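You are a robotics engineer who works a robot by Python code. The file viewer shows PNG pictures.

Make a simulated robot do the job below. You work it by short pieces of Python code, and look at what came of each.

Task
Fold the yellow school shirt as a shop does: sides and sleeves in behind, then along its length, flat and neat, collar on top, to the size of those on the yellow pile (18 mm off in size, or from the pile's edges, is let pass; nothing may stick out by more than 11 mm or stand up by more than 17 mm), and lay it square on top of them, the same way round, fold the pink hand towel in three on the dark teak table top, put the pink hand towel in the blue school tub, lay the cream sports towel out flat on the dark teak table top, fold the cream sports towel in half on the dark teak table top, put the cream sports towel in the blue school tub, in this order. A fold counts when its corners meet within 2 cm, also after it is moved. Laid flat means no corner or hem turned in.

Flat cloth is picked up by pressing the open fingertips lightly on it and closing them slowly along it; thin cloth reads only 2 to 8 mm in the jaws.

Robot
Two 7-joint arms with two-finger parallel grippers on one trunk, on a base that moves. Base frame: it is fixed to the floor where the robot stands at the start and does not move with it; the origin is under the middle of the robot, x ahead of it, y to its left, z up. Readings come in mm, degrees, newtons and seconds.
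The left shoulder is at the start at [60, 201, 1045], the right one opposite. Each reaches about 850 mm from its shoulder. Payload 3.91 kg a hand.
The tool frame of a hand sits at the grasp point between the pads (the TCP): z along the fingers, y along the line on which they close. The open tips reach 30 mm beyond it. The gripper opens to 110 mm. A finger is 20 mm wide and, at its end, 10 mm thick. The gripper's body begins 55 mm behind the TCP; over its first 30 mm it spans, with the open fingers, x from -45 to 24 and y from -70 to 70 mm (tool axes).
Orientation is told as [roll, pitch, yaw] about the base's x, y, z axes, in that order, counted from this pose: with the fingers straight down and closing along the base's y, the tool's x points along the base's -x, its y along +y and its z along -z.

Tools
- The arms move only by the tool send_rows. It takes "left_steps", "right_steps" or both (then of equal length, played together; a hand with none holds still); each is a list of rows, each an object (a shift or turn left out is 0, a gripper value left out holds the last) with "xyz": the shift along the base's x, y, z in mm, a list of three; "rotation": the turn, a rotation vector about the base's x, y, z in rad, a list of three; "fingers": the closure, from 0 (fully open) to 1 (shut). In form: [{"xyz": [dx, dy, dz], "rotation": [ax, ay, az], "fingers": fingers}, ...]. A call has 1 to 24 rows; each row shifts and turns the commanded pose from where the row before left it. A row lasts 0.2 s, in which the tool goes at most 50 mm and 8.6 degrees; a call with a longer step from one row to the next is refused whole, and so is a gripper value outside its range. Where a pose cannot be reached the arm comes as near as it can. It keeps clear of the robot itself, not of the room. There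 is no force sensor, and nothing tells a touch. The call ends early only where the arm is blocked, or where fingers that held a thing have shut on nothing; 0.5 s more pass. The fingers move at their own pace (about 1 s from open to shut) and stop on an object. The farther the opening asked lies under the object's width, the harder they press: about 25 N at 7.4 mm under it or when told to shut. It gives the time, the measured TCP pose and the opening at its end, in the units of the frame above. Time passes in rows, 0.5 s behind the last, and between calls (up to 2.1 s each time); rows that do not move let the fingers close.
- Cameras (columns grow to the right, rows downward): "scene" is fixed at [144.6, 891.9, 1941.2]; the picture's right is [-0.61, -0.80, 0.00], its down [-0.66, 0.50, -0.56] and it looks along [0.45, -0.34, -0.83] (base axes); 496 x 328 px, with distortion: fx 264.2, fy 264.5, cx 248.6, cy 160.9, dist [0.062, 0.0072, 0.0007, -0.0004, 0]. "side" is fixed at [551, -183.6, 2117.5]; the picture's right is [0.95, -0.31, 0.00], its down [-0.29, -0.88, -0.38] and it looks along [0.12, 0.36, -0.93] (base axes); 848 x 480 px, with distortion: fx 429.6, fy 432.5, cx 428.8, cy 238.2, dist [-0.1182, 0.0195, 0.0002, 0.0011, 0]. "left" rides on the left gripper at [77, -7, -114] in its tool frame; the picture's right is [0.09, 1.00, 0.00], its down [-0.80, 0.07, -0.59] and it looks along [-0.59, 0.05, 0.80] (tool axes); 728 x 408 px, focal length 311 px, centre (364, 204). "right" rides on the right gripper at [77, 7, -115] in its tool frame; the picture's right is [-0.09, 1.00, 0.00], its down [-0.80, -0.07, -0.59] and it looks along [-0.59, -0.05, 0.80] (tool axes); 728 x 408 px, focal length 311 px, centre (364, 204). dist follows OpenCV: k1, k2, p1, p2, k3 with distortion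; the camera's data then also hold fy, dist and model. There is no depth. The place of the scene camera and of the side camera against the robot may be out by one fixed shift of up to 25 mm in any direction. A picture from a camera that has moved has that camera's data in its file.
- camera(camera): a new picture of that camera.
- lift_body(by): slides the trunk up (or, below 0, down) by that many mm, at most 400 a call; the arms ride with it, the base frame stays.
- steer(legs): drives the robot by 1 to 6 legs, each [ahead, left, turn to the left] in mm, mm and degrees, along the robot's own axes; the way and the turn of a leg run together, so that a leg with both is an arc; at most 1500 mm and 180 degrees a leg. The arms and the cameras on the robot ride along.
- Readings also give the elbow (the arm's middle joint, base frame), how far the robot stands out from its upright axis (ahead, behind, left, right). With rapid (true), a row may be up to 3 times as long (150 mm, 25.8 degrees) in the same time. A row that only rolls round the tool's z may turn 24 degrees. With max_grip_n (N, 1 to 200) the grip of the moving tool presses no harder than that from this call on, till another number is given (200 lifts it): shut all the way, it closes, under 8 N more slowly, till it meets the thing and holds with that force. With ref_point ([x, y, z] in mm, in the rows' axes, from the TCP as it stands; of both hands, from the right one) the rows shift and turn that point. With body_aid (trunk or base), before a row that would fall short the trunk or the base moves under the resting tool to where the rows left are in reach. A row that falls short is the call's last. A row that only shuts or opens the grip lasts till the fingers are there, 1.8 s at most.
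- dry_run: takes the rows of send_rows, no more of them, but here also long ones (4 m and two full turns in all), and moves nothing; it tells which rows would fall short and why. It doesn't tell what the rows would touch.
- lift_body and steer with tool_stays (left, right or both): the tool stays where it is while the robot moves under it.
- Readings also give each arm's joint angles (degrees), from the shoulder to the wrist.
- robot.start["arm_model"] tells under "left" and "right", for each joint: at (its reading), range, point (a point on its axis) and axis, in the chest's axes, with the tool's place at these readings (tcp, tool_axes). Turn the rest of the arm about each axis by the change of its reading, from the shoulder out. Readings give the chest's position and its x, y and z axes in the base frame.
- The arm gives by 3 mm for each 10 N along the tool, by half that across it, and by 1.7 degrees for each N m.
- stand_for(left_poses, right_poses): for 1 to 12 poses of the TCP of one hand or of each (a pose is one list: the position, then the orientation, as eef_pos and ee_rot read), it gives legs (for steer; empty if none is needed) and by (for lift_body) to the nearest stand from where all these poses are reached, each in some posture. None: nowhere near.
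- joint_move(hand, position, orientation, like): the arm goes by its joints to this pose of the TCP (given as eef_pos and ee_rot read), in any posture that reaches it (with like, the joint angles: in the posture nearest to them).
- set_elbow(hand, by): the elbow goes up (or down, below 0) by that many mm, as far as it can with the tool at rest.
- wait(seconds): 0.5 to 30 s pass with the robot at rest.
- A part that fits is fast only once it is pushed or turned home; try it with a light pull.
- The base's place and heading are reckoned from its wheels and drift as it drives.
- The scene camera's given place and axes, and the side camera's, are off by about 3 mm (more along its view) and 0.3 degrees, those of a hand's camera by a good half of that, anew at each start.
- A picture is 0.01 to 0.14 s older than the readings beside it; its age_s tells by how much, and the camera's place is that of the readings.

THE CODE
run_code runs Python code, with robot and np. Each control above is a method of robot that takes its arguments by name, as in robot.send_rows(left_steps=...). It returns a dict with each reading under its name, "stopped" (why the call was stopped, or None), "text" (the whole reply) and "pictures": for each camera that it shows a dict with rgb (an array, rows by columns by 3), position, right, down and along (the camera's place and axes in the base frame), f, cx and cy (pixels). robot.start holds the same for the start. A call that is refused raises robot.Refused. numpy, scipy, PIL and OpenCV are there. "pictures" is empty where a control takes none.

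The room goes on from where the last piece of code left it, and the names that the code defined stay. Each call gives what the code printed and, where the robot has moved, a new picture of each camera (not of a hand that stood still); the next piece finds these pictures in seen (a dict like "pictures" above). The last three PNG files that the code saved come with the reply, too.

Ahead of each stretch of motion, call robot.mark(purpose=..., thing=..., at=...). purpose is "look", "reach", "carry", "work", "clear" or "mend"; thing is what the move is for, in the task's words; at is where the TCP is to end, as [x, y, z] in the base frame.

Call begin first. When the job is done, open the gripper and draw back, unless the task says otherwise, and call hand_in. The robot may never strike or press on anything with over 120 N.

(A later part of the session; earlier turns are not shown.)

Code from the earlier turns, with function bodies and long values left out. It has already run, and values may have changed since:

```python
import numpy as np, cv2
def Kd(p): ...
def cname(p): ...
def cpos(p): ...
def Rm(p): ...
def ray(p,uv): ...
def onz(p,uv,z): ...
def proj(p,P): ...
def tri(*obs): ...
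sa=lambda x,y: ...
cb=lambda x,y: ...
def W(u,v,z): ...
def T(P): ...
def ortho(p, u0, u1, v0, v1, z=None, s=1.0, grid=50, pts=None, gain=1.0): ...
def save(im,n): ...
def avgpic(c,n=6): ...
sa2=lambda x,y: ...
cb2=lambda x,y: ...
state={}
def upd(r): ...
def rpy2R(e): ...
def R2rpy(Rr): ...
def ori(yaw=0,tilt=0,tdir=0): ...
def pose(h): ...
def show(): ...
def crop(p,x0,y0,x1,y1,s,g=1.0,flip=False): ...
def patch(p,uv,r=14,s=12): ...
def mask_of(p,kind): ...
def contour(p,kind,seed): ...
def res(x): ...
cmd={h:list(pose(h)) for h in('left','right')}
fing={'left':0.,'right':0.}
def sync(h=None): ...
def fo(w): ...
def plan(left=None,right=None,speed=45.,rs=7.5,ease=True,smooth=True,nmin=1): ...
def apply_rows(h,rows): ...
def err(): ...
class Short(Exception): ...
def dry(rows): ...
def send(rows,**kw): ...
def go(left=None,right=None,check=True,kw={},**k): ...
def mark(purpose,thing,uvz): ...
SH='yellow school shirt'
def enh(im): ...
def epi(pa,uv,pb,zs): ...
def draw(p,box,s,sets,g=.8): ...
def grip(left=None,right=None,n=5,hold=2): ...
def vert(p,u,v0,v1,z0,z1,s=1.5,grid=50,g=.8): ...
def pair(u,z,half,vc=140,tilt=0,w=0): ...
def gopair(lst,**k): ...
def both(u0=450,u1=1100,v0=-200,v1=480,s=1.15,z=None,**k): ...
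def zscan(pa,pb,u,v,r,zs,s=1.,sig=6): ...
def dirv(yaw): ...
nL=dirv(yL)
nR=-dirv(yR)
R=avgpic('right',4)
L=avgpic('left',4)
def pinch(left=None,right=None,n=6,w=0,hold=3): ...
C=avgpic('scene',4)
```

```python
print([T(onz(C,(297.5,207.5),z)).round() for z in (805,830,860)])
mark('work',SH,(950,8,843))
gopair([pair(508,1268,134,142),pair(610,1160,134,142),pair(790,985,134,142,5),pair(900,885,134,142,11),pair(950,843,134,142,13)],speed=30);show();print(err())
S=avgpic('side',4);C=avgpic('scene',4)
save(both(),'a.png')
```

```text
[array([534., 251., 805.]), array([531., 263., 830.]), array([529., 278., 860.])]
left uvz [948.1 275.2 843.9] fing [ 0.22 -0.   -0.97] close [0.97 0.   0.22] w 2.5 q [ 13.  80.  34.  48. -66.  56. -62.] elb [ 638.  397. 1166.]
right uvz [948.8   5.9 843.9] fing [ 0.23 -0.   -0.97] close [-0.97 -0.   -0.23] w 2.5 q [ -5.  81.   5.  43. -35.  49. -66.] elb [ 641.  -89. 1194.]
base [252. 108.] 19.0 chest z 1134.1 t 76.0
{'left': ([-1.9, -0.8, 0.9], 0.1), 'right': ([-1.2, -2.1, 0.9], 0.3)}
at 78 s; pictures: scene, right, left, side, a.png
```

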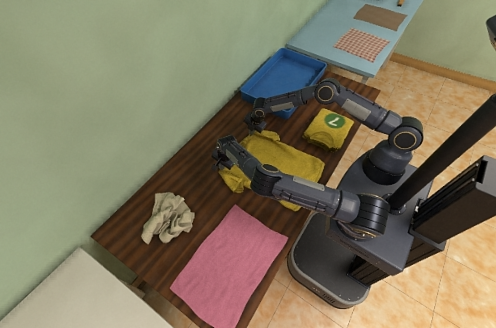

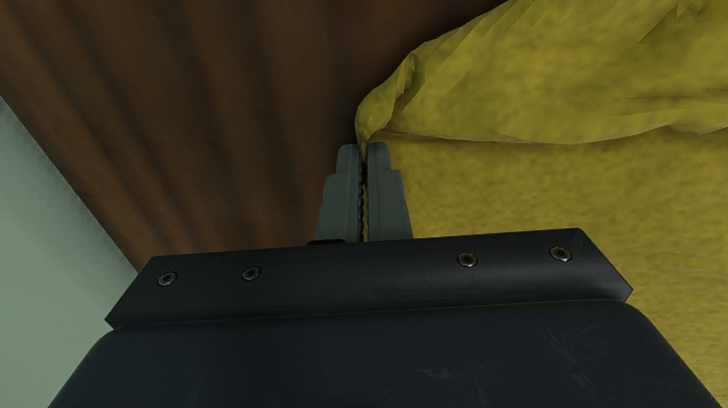

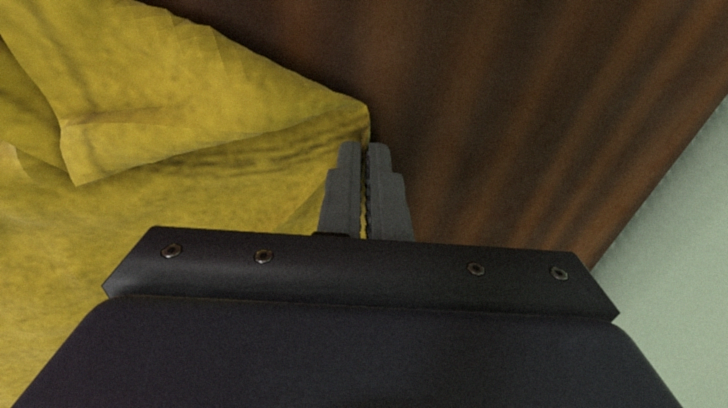

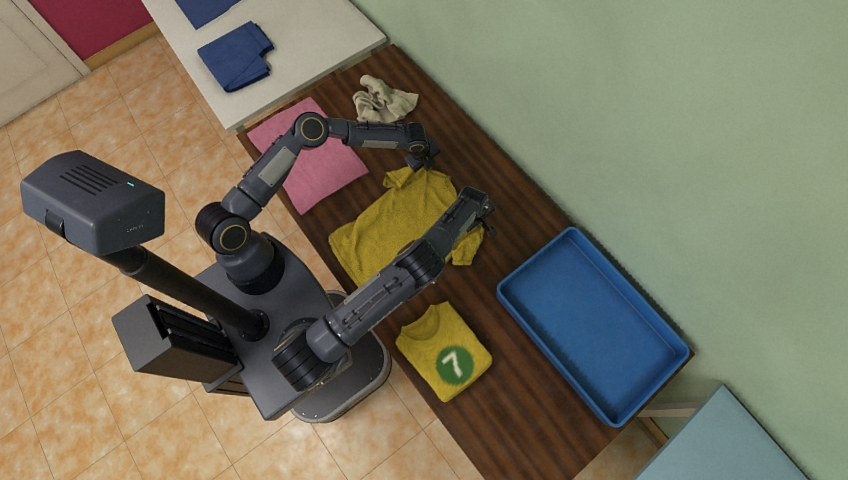

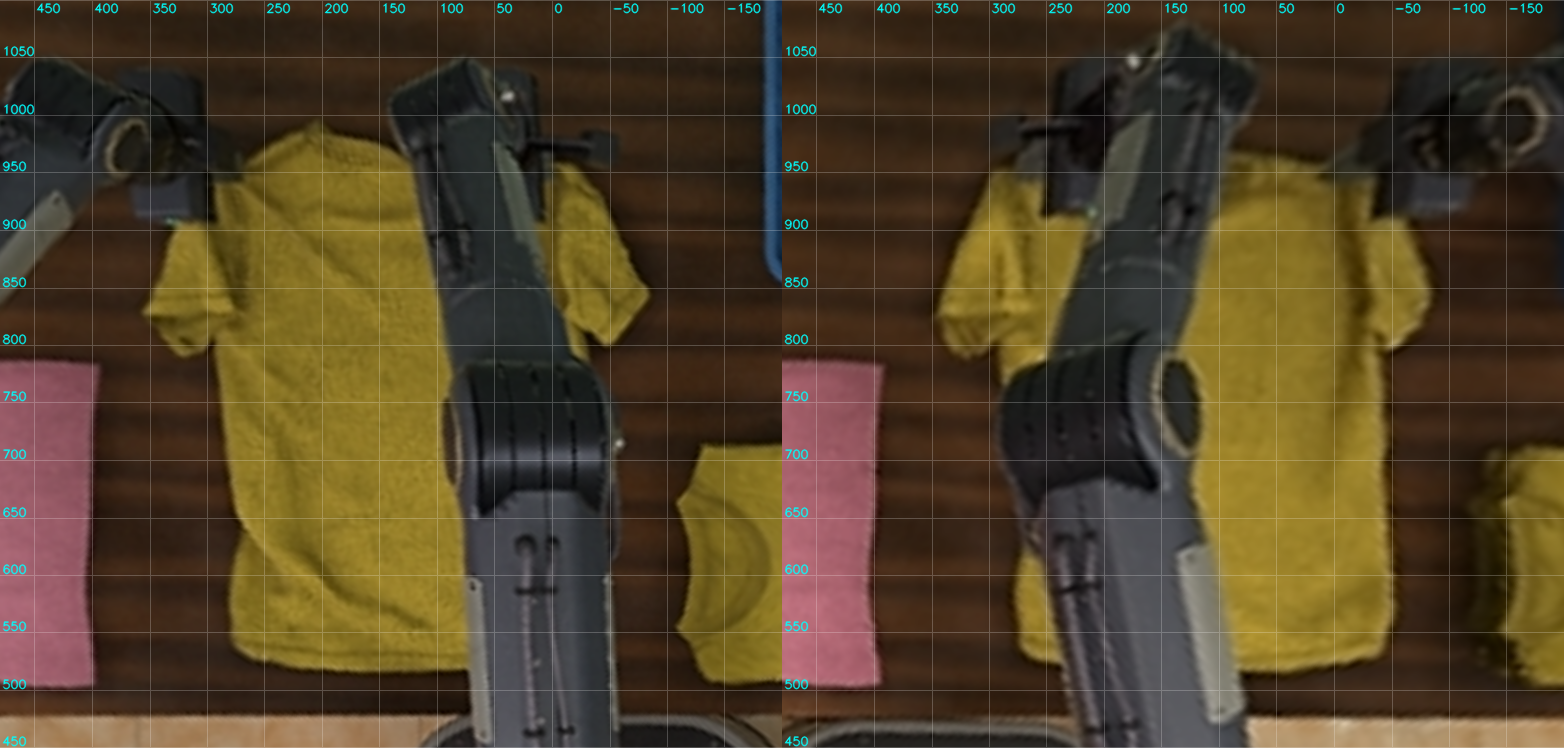

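```python
def release(left=None,right=None,w=30,n=3):
    """open in place with a small shift (du,dv,dz)"""
    rows={}
    for h,d in(('left',left),('right',right)):
        if d is None: continue
        dw=W(*d)/n
        rows[h]=[{'xyz':[float(a) for a in dw],'fingers':fo(w)} for i in range(n)]
    return rows
def cat(*rs):
    out={}
    for r in rs:
        for h,v in r.items(): out.setdefault(h,[]).extend(v)
    return out
class Virt:
    """plan several stretches one after another, and send them as one flowing call"""
    def __enter__(s): s.c={h:[v[0].copy(),v[1].copy()] for h,v in cmd.items()};s.f=dict(fing);s.rows={};return s
    def add(s,rows):
        n0=max([len(v) for v in s.rows.values()]+[0])
        for h,v in rows.items():
            s.rows.setdefault(h,[]); s.rows[h]+=[{'xyz':[0,0,0]}]*(n0-len(s.rows[h])); s.rows[h]+=v; apply_rows(h,v)
    def __exit__(s,*a):
        n0=max([len(v) for v in s.rows.values()]+[0])
        for h in s.rows: s.rows[h]+=[{'xyz':[0,0,0]}]*(n0-len(s.rows[h]))
        cmd.update(s.c);fing.update(s.f)
def run(v,check=True,**kw):
    if check:
        r=dry(v.rows)
        if 'every row is in reach' not in r['text']: print('DRY:',r['text']); raise Short()
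    return send(v.rows,**kw)
mark('reach',SH,(825,-45,965))
with Virt() as v:
    v.add(release(left=(3,0,1),right=(3,0,1),w=24,n=4))
    v.add(plan(left=[((945,278,885),None,30),((825,315,965),ori(-90),90)],right=[((945,5,885),None,30),((825,-45,965),ori(90),90)],speed=40))
run(v);show()
def pics(n=4,hands=True):
    global S,C,R,L
    S=avgpic('side',n);C=avgpic('scene',n)
    if hands: R=avgpic('right',n);L=avgpic('left',n)
pics()
save(np.hstack([enh(ortho(L,560,1040,110,420,z=810,s=2.3)),enh(ortho(R,560,1040,-140,170,z=810,s=2.3))]),'a.png')
save(both(),'b.png')
```

```text
left uvz [822.8 314.5 966. ] fing [ 0. -0. -1.] close [1. 0. 0.] w 90.1 q [ 22.  55.  40.  77. -56.  70. -58.] elb [ 571.  471. 1280.]
right uvz [824.2 -46.4 965.4] fing [ 0.  0. -1.] close [-1. -0.  0.] w 89.7 q [ -3.  53.   8.  75. -30.  59. -66.] elb [ 576. -155. 1331.]
base [252. 108.] 19.0 chest z 1134.4 t 81.0
at 81 s; pictures: scene, right, left, side, a.png, b.png
```

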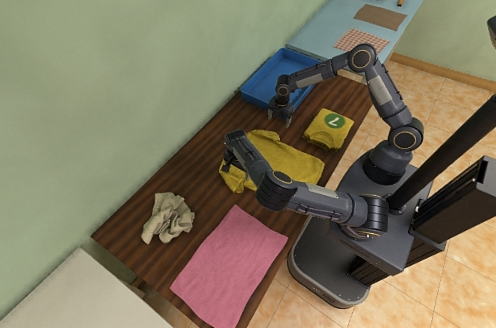

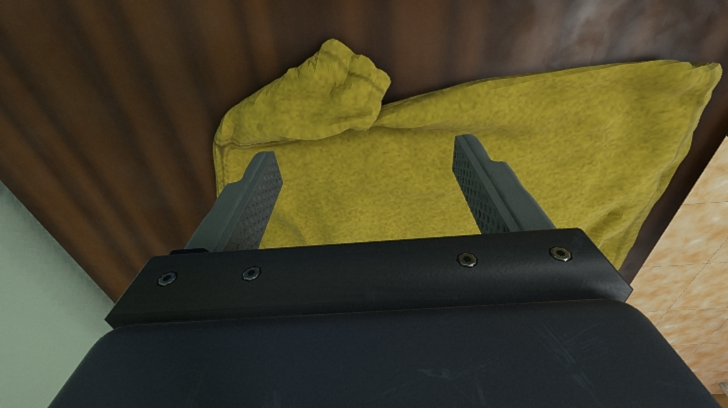

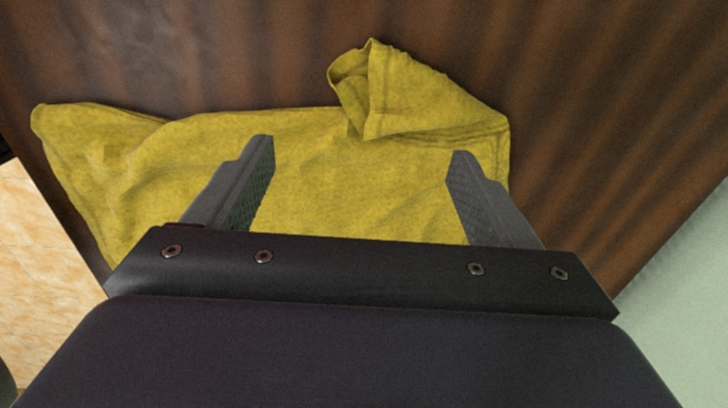

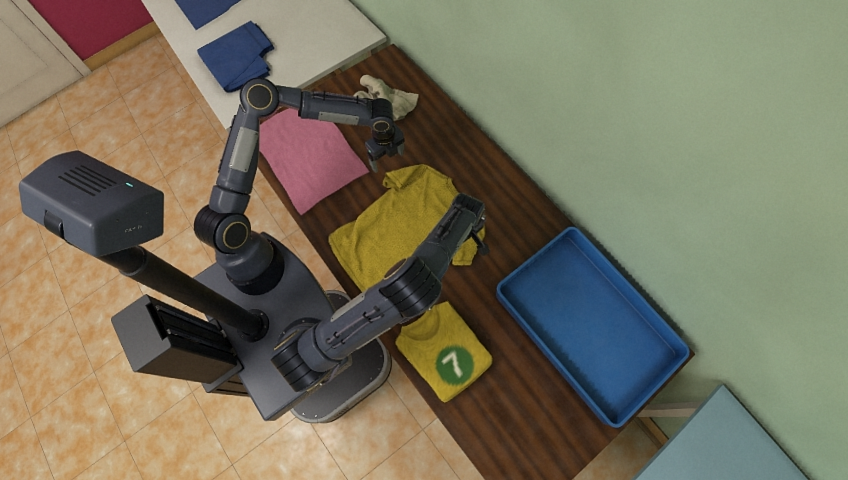

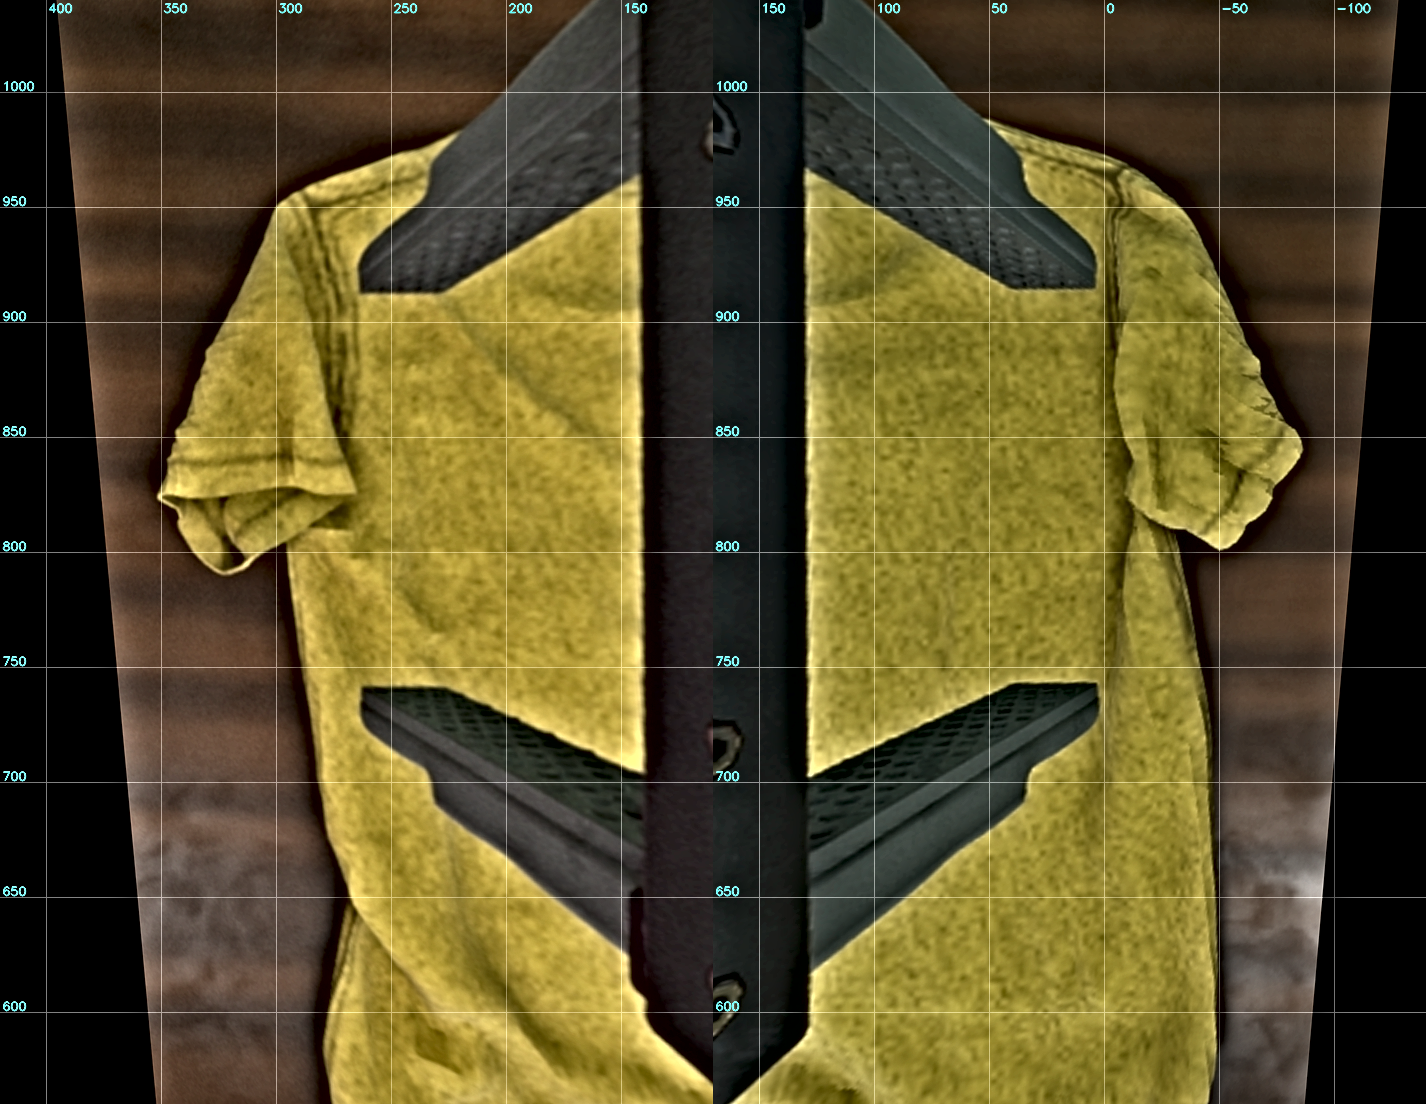

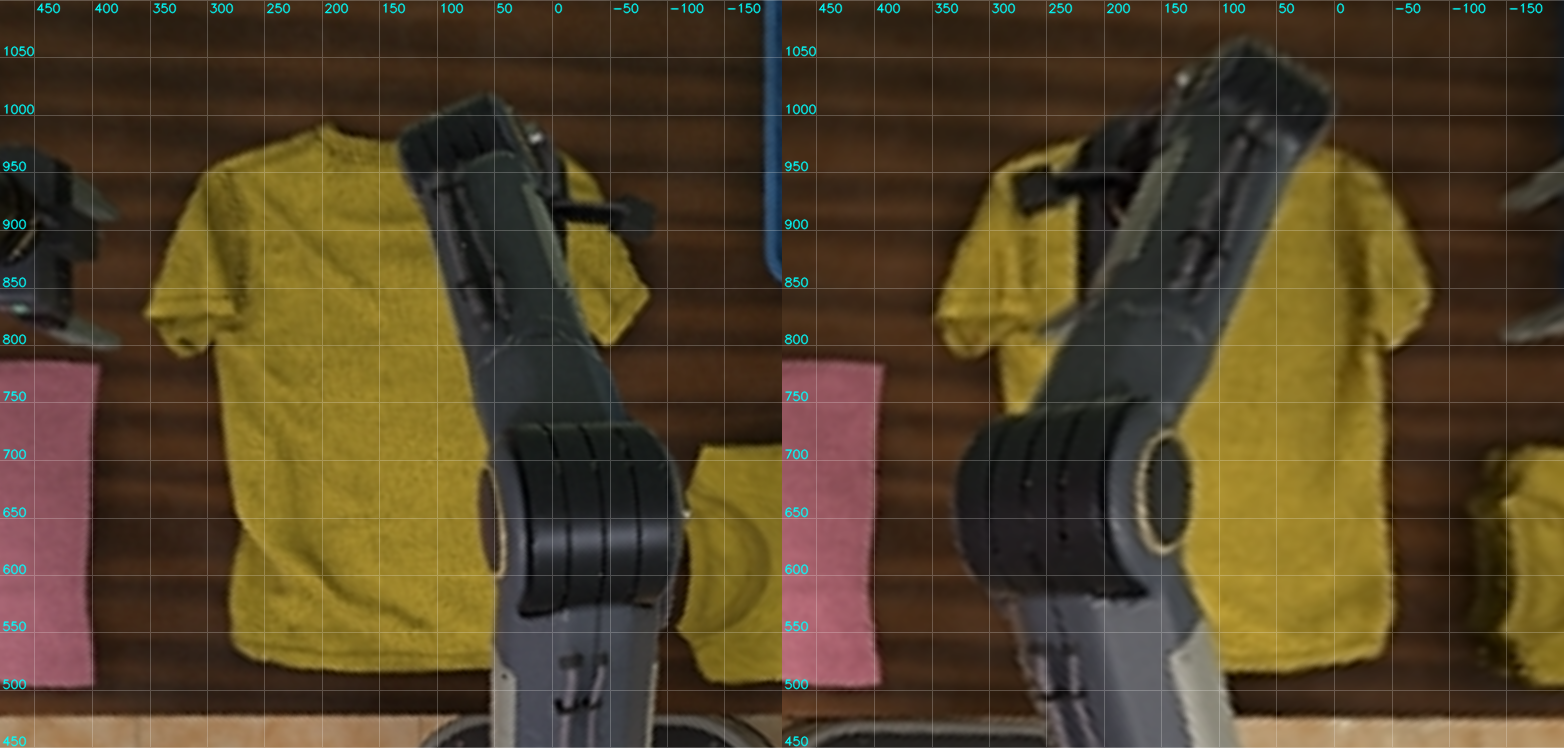

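```python
R4,L4,S4,C4=R,L,S,C
save(enh(crop(L,300,25,530,170,6.5,.8)),'a.png');save(enh(crop(R,200,25,430,170,6.5,.8)),'b.png')
zs=[805,815,825,835,845]
ptsL=[(363,141),(371,38),(327,72),(368,80)];ptsR=[(368,127),(332,38),(390,82),(378,110)]
a=draw(S,(375,155,425,200),14,[epi(L,q,S,zs) for q in ptsL]);b=draw(C,(240,120,290,165),14,[epi(R,q,C,zs) for q in ptsR])
save(np.hstack([a,b]),'c.png')
```

```text
at 81 s; pictures: a.png, b.png, c.png
```

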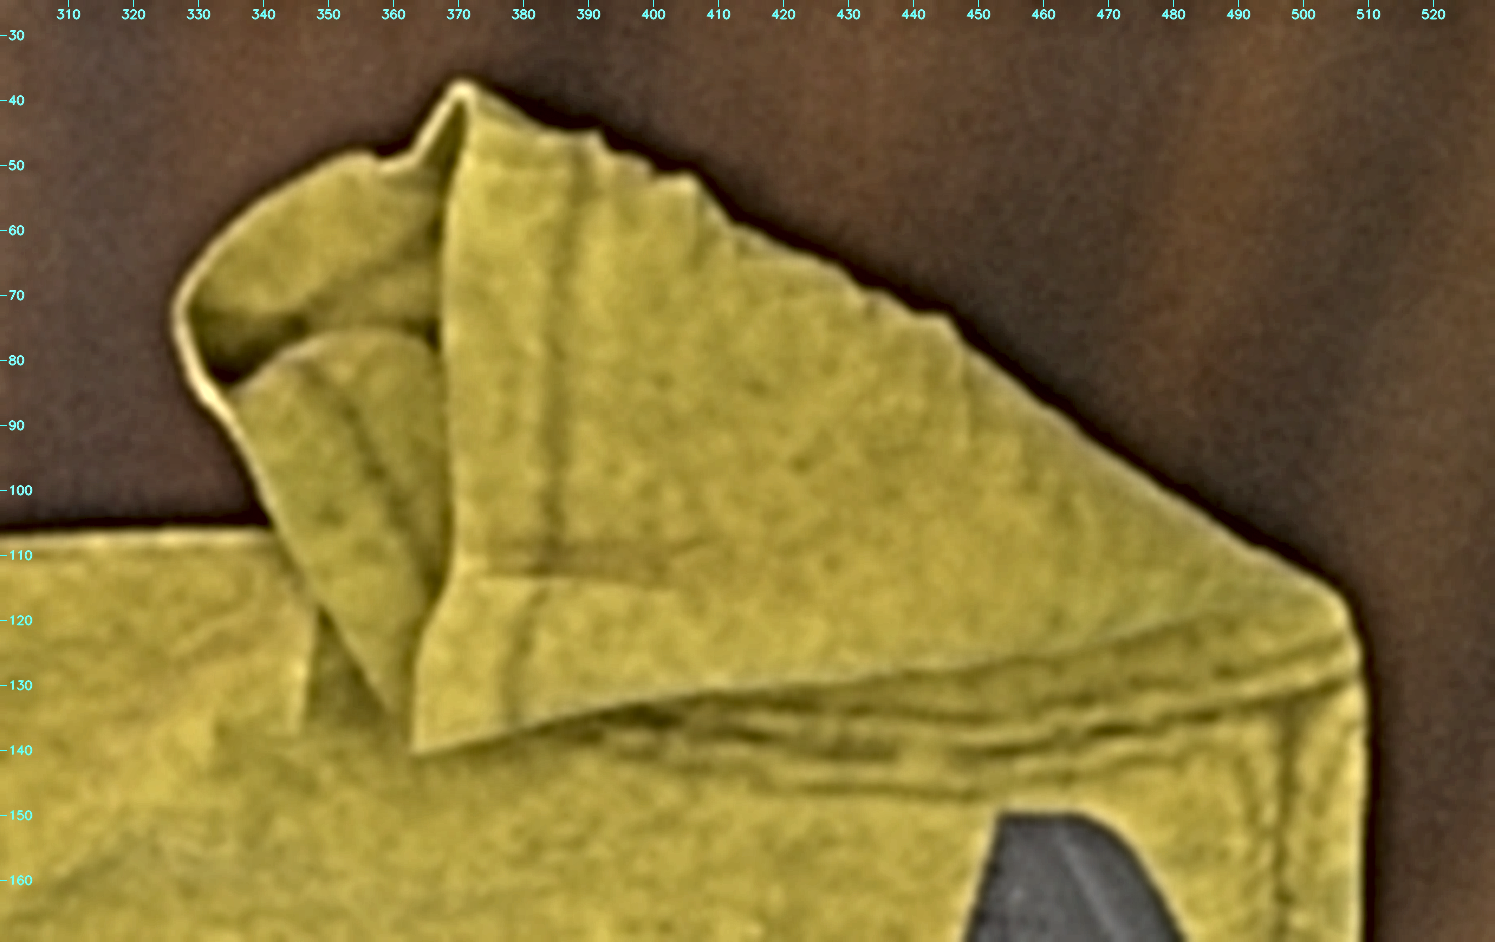

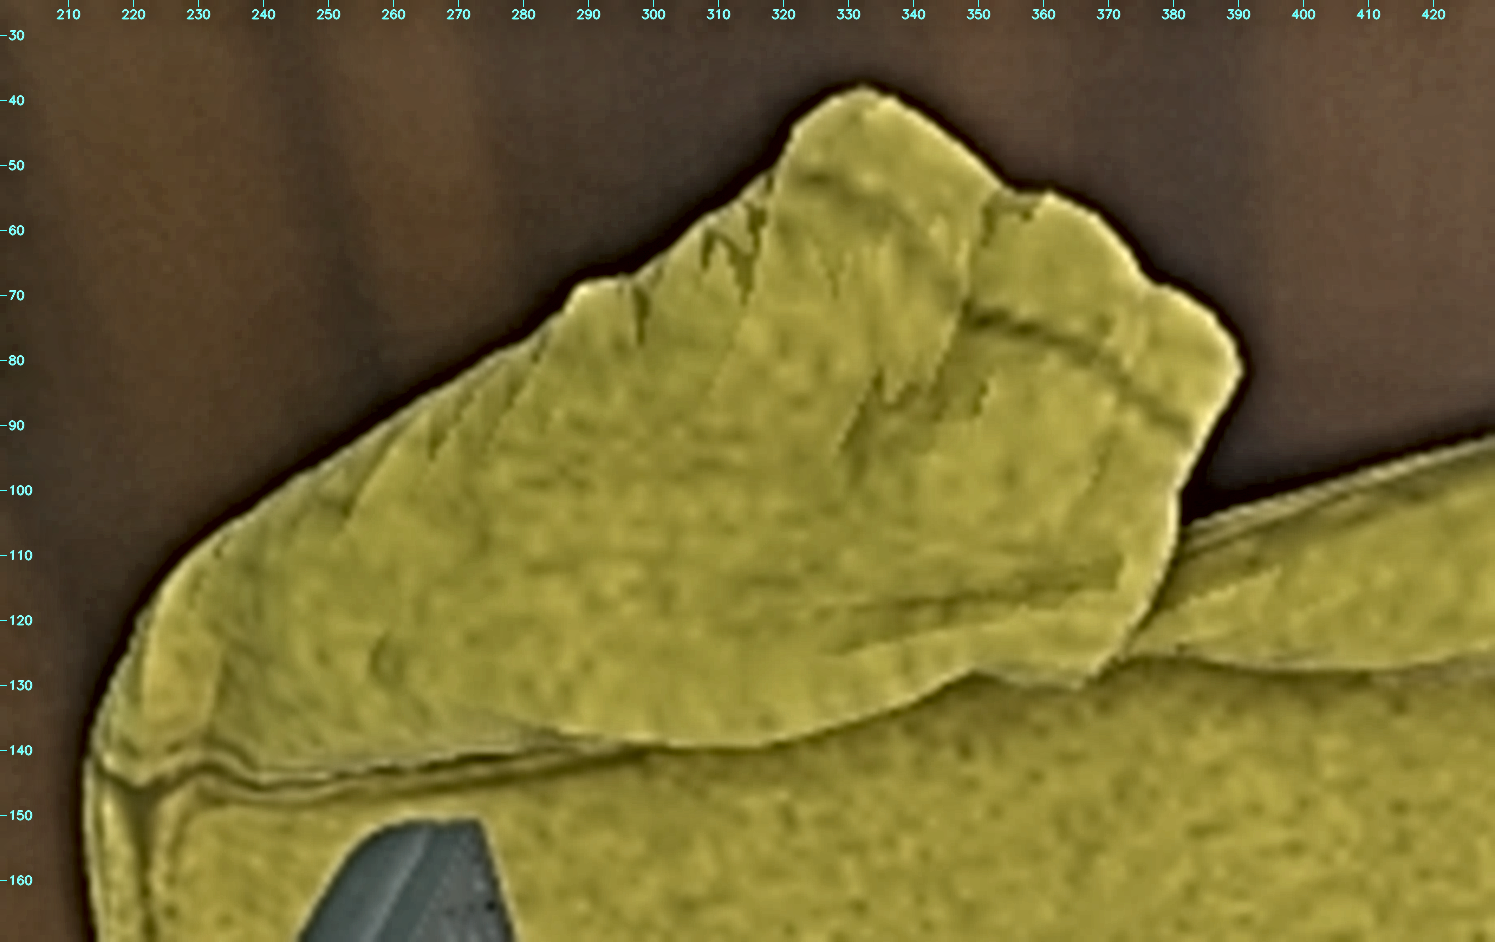

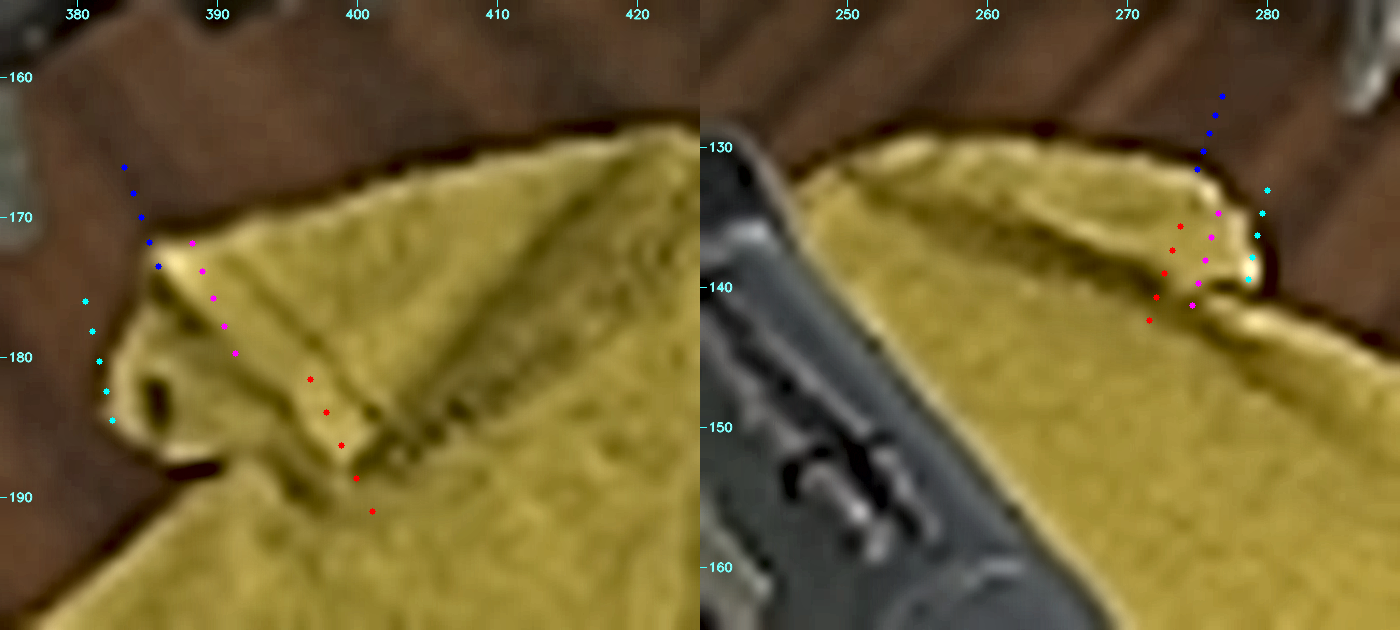

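```python
mark('reach',SH,(852,-73,835))
go(left=[((838,280,895),ori(-10),42),((838,280,840),None,42)],right=[((852,-72,895),ori(30),40),((852,-72,834),None,40)],speed=32)
show();print(err())
```

```text
left uvz [836.2 279.4 840.9] fing [ 0.  0. -1.] close [0.18 0.98 0.  ] w 41.3 q [ 13.  68.  22.  71. -53.  54.  22.] elb [ 619.  415. 1230.]
right uvz [851.  -73.6 835.3] fing [-0.  0. -1.] close [-0.5   0.87  0.  ] w 41.7 q [ -2.  69.  -6.  65. -19.  48. -17.] elb [ 624. -125. 1252.]
base [252. 108.] 19.0 chest z 1134.8 t 84.6
{'left': ([-1.8, -0.6, 0.9], 0.1), 'right': ([-1.0, -1.6, 1.3], 0.3)}
at 85 s; pictures: scene, right, left, side
```

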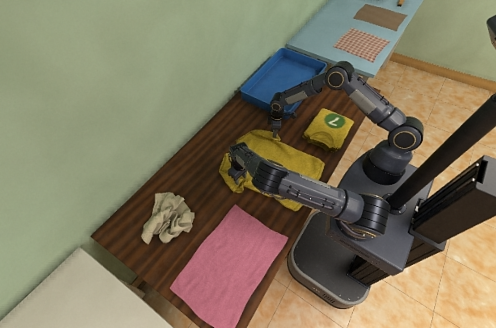

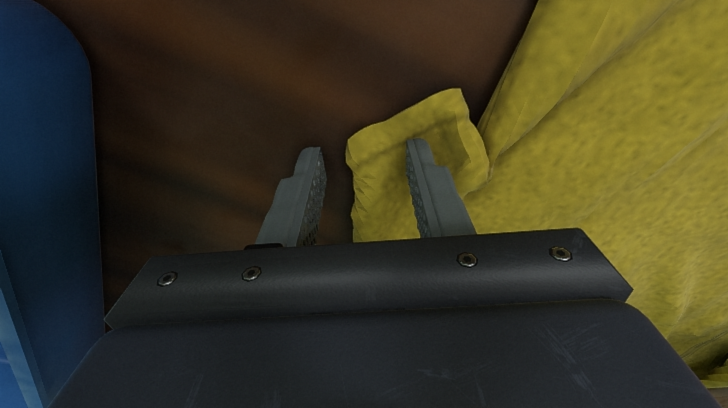

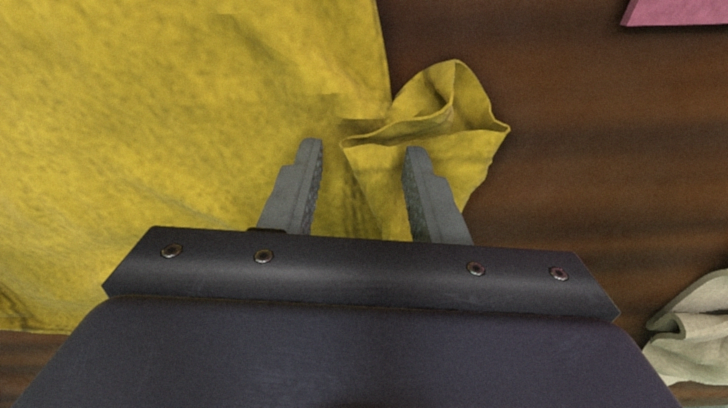

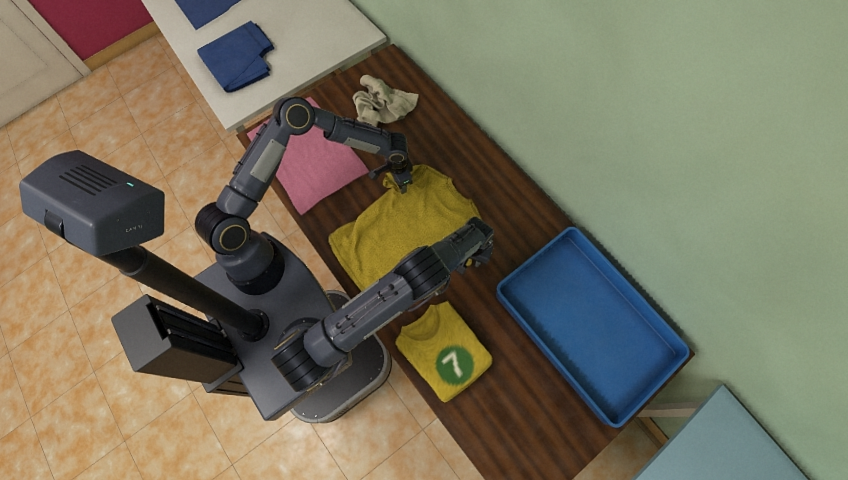

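```python
pinch(left=(1,7,0),right=(-3,6,-1.5));show();print(err())
assert state['left_grip_width']>1.5 and state['right_grip_width']>1.5
mark('work',SH,(890,-108,880))
go(left=[((850,310,875),ori(-22),0),((885,385,885),ori(-55),0)],right=[((860,-78,865),ori(36),0),((890,-103,885),ori(55),0)],speed=22);show();print(err())
pics();save(both(),'a.png')
```

```text
left uvz [837.5 286.2 840.9] fing [ 0.  0. -1.] close [0.18 0.98 0.  ] w 2.9 q [ 13.  68.  22.  71. -52.  54.  22.] elb [ 619.  417. 1230.]
right uvz [847.9 -68.4 834.6] fing [ 0. -0. -1.] close [-0.5   0.87 -0.  ] w 2.7 q [ -3.  69.  -6.  66. -20.  47. -16.] elb [ 623. -122. 1254.]
base [252. 108.] 19.0 chest z 1134.9 t 87.2
{'left': ([-1.5, -0.8, 0.9], 0.2), 'right': ([-1.1, -2.4, 2.1], 0.1)}
left uvz [883.3 384.4 885.8] fing [ 0. -0. -1.] close [ 0.82  0.58 -0.  ] w 2.9 q [ 23.  68.  32.  56. -55.  67. -39.] elb [ 603.  464. 1212.]
right uvz [ 888.8 -104.4  885.5] fing [-0. -0. -1.] close [-0.82  0.58  0.  ] w 2.7 q [  2.  68.   0.  54. -24.  60. -45.] elb [ 620. -151. 1250.]
base [252. 108.] 19.0 chest z 1134.1 t 89.3
{'left': ([-1.7, -0.6, 0.8], 0.4), 'right': ([-1.2, -1.4, 0.5], 0.2)}
at 90 s; pictures: scene, right, left, side, a.png
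```

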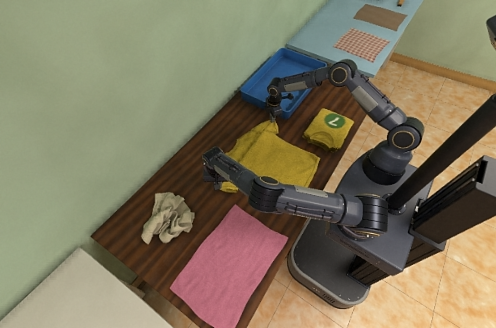

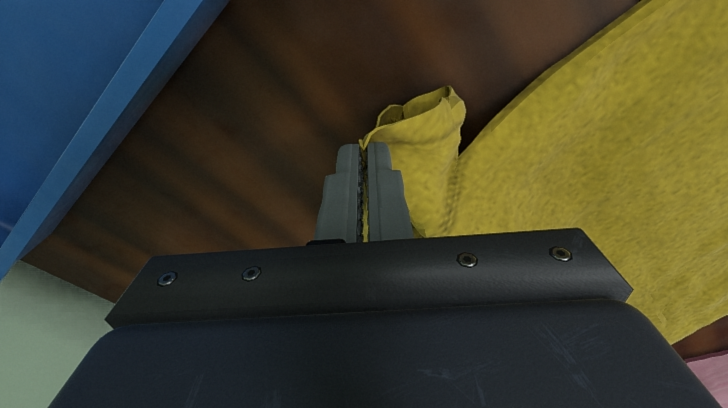

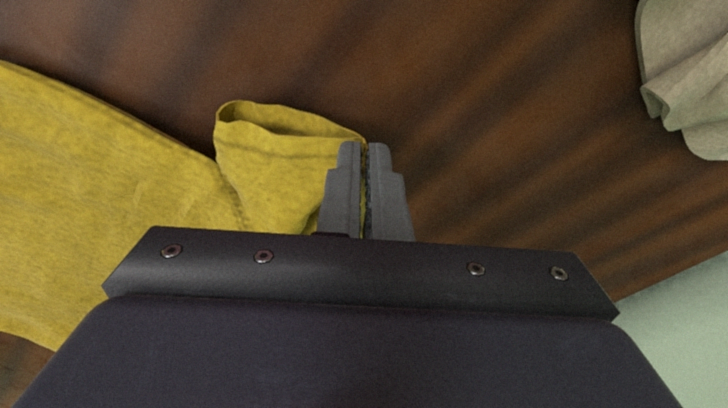

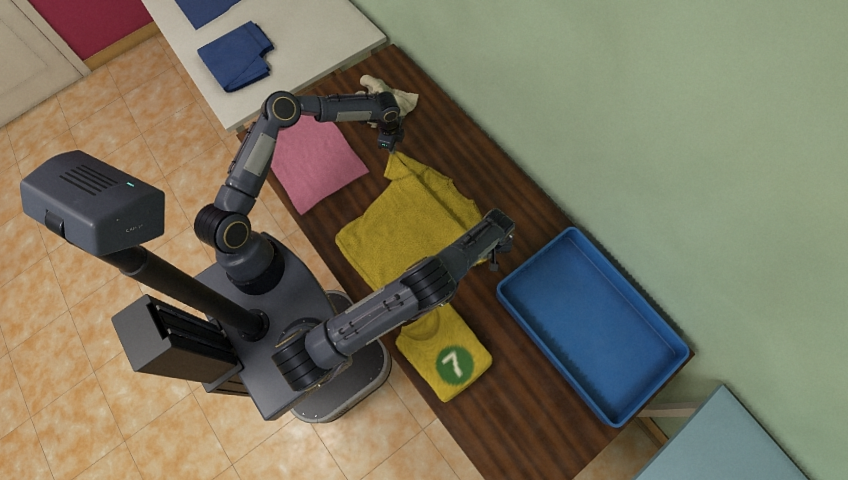

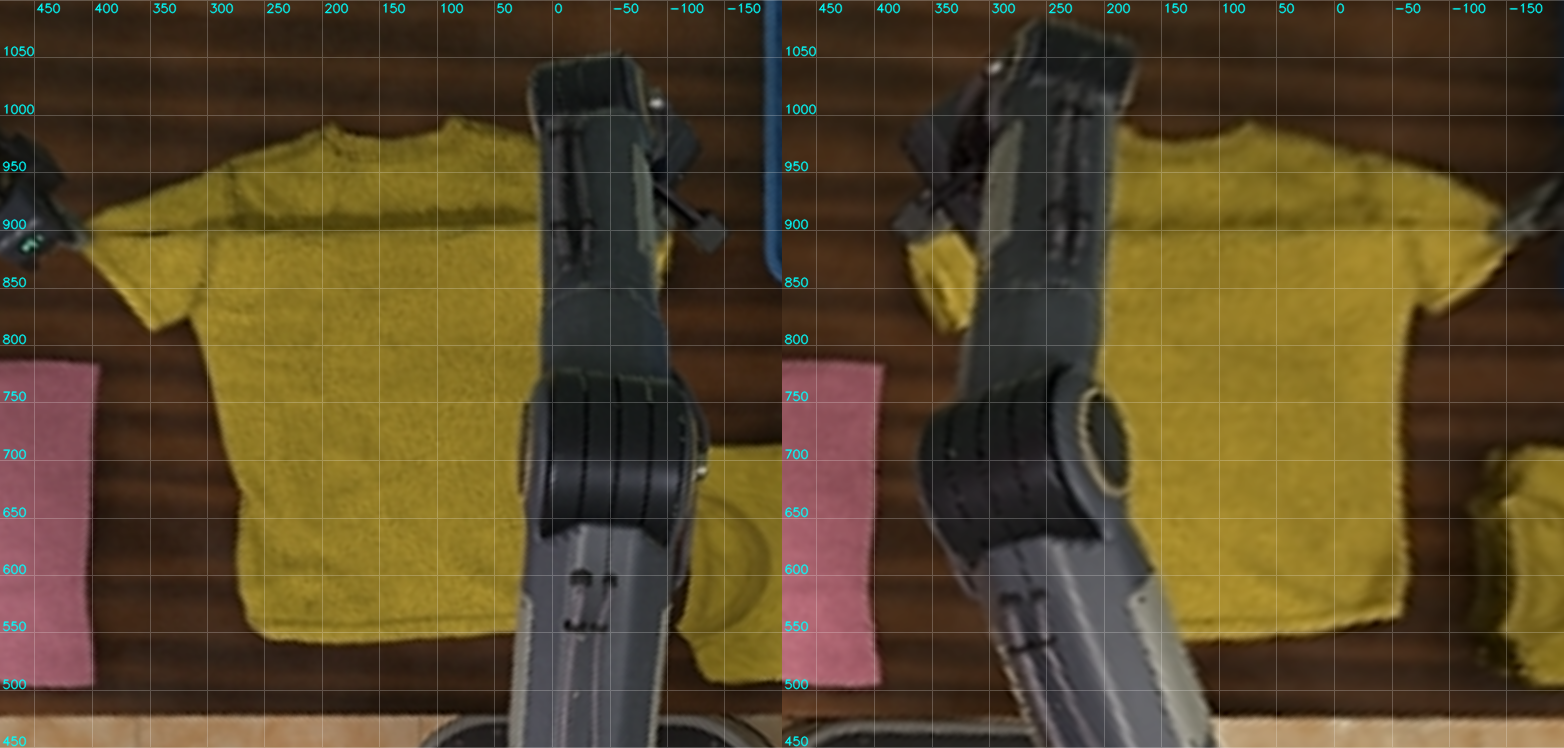

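```python
mark('work',SH,(880,-104,839))
with Virt() as v:
    v.add(plan(left=[((876,386,839),None,0)],right=[((882,-104,839),None,0)],speed=16))
    v.add(release(left=(2,2,1),right=(2,-2,1),w=26,n=4))
run(v)
mark('reach',SH,(550,-50,960))
go(left=[((870,385,890),None,30),((560,275,960),ori(-90),80)],right=[((875,-104,890),None,30),((570,-60,960),ori(90),80)],speed=45);show()
pics()
save(np.hstack([enh(ortho(L,470,800,90,380,z=808,s=2.5)),enh(ortho(R,470,800,-150,140,z=808,s=2.5))]),'a.png')
save(both(),'b.png')
```

```text
left uvz [557.9 274.4 960.8] fing [ 0.01 -0.   -1.  ] close [ 1.   -0.    0.01] w 80.9 q [ 27.  30.  42. 136. -62.  46. -24.] elb [ 465.  480. 1383.]
right uvz [568.2 -61.7 961. ] fing [-0. -0. -1.] close [-1.  0.  0.] w 81.2 q [ -9.  25.   1. 133. -40.  32. -45.] elb [ 448. -180. 1430.]
base [252. 108.] 19.0 chest z 1134.4 t 95.6
at 96 s; pictures: scene, right, left, side, a.png, b.png
```

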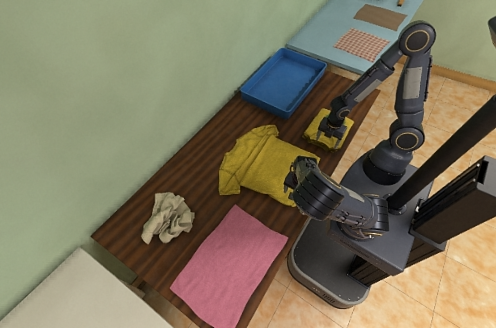

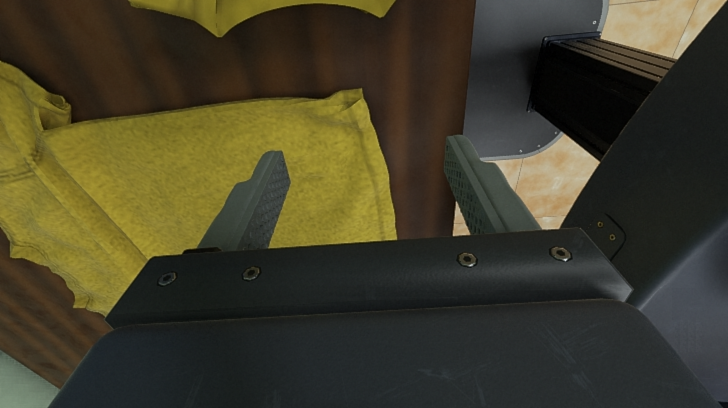

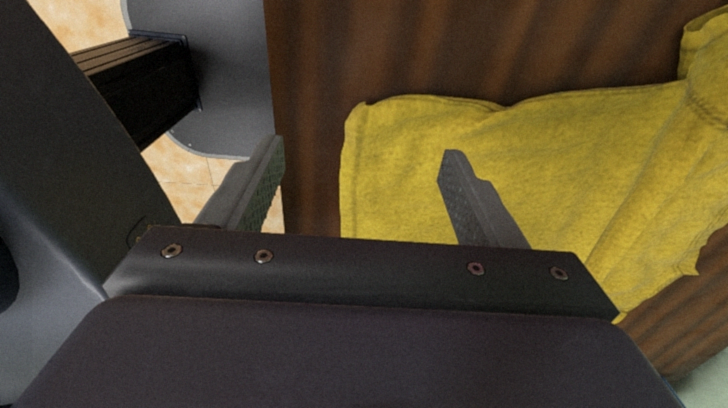

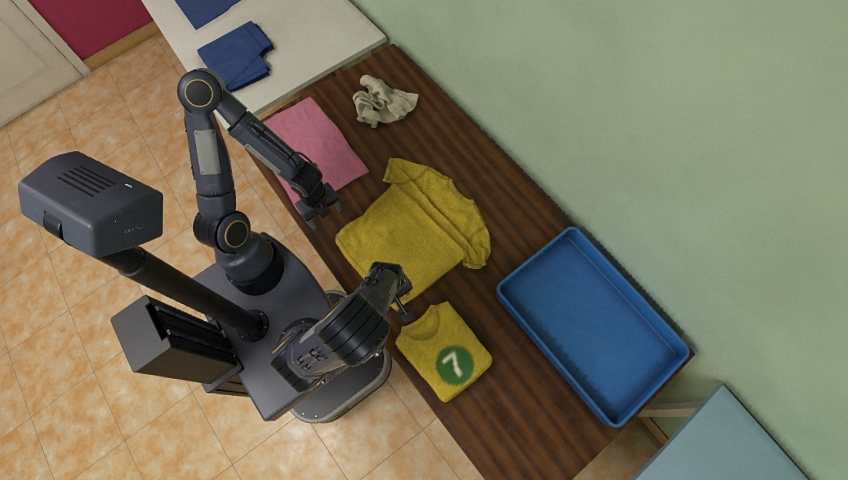

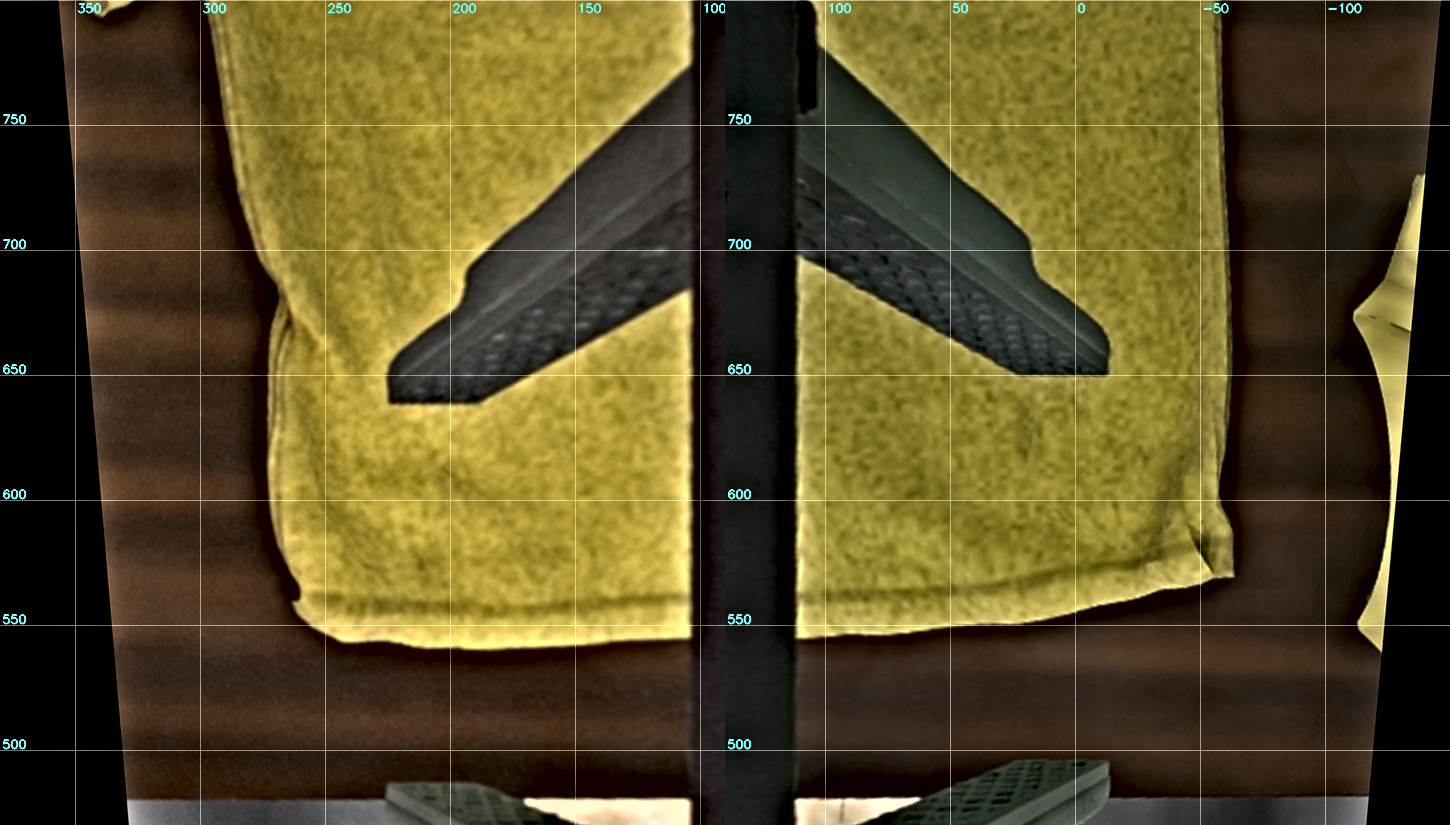

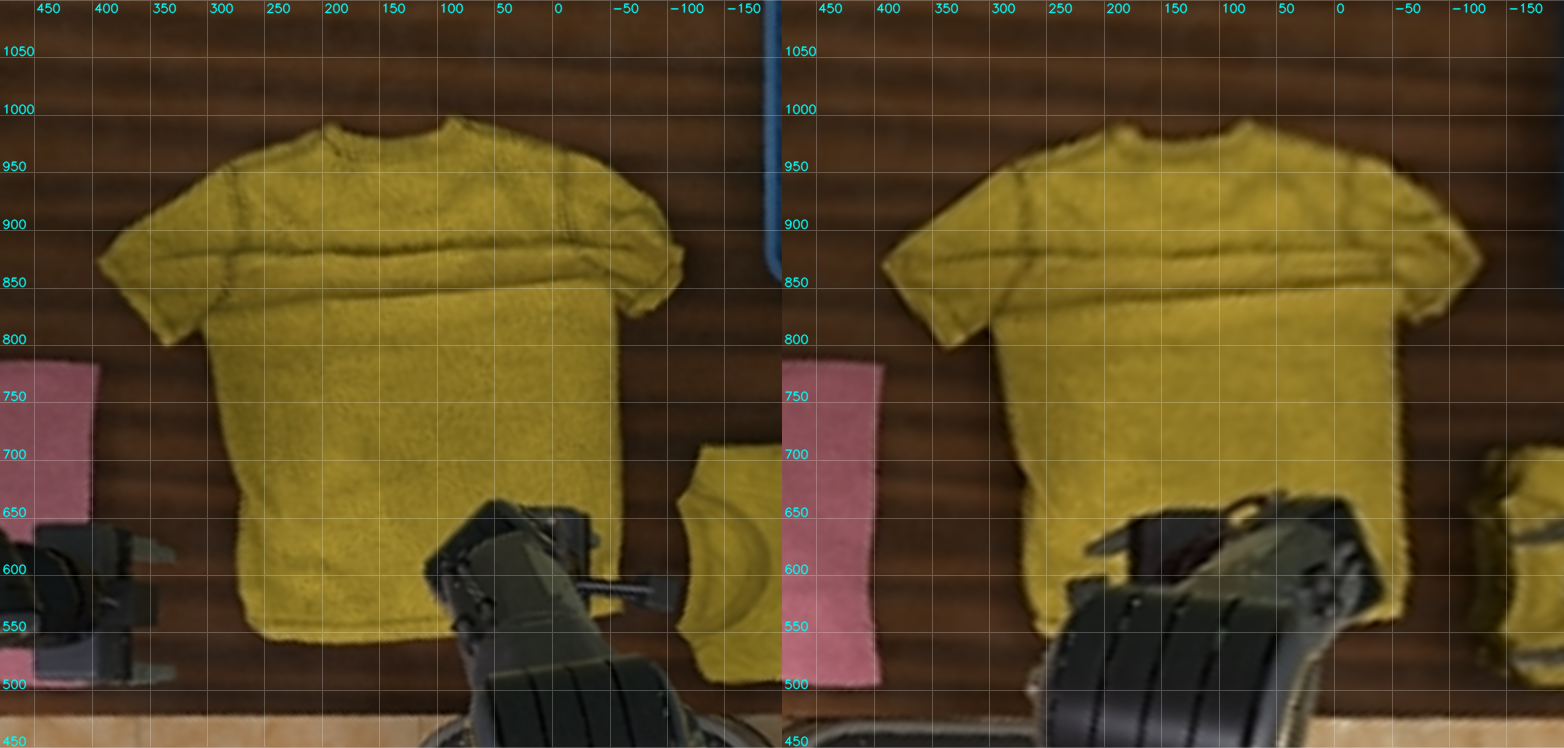

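```python
R5,L5=avgpic('right',8),avgpic('left',10)
save(enh(crop(L5,320,70,540,190,6.5,.8)),'a.png');save(enh(crop(R5,230,65,420,185,7.5,.8)),'b.png')
```

```text
at 96 s; pictures: a.png, b.png
```

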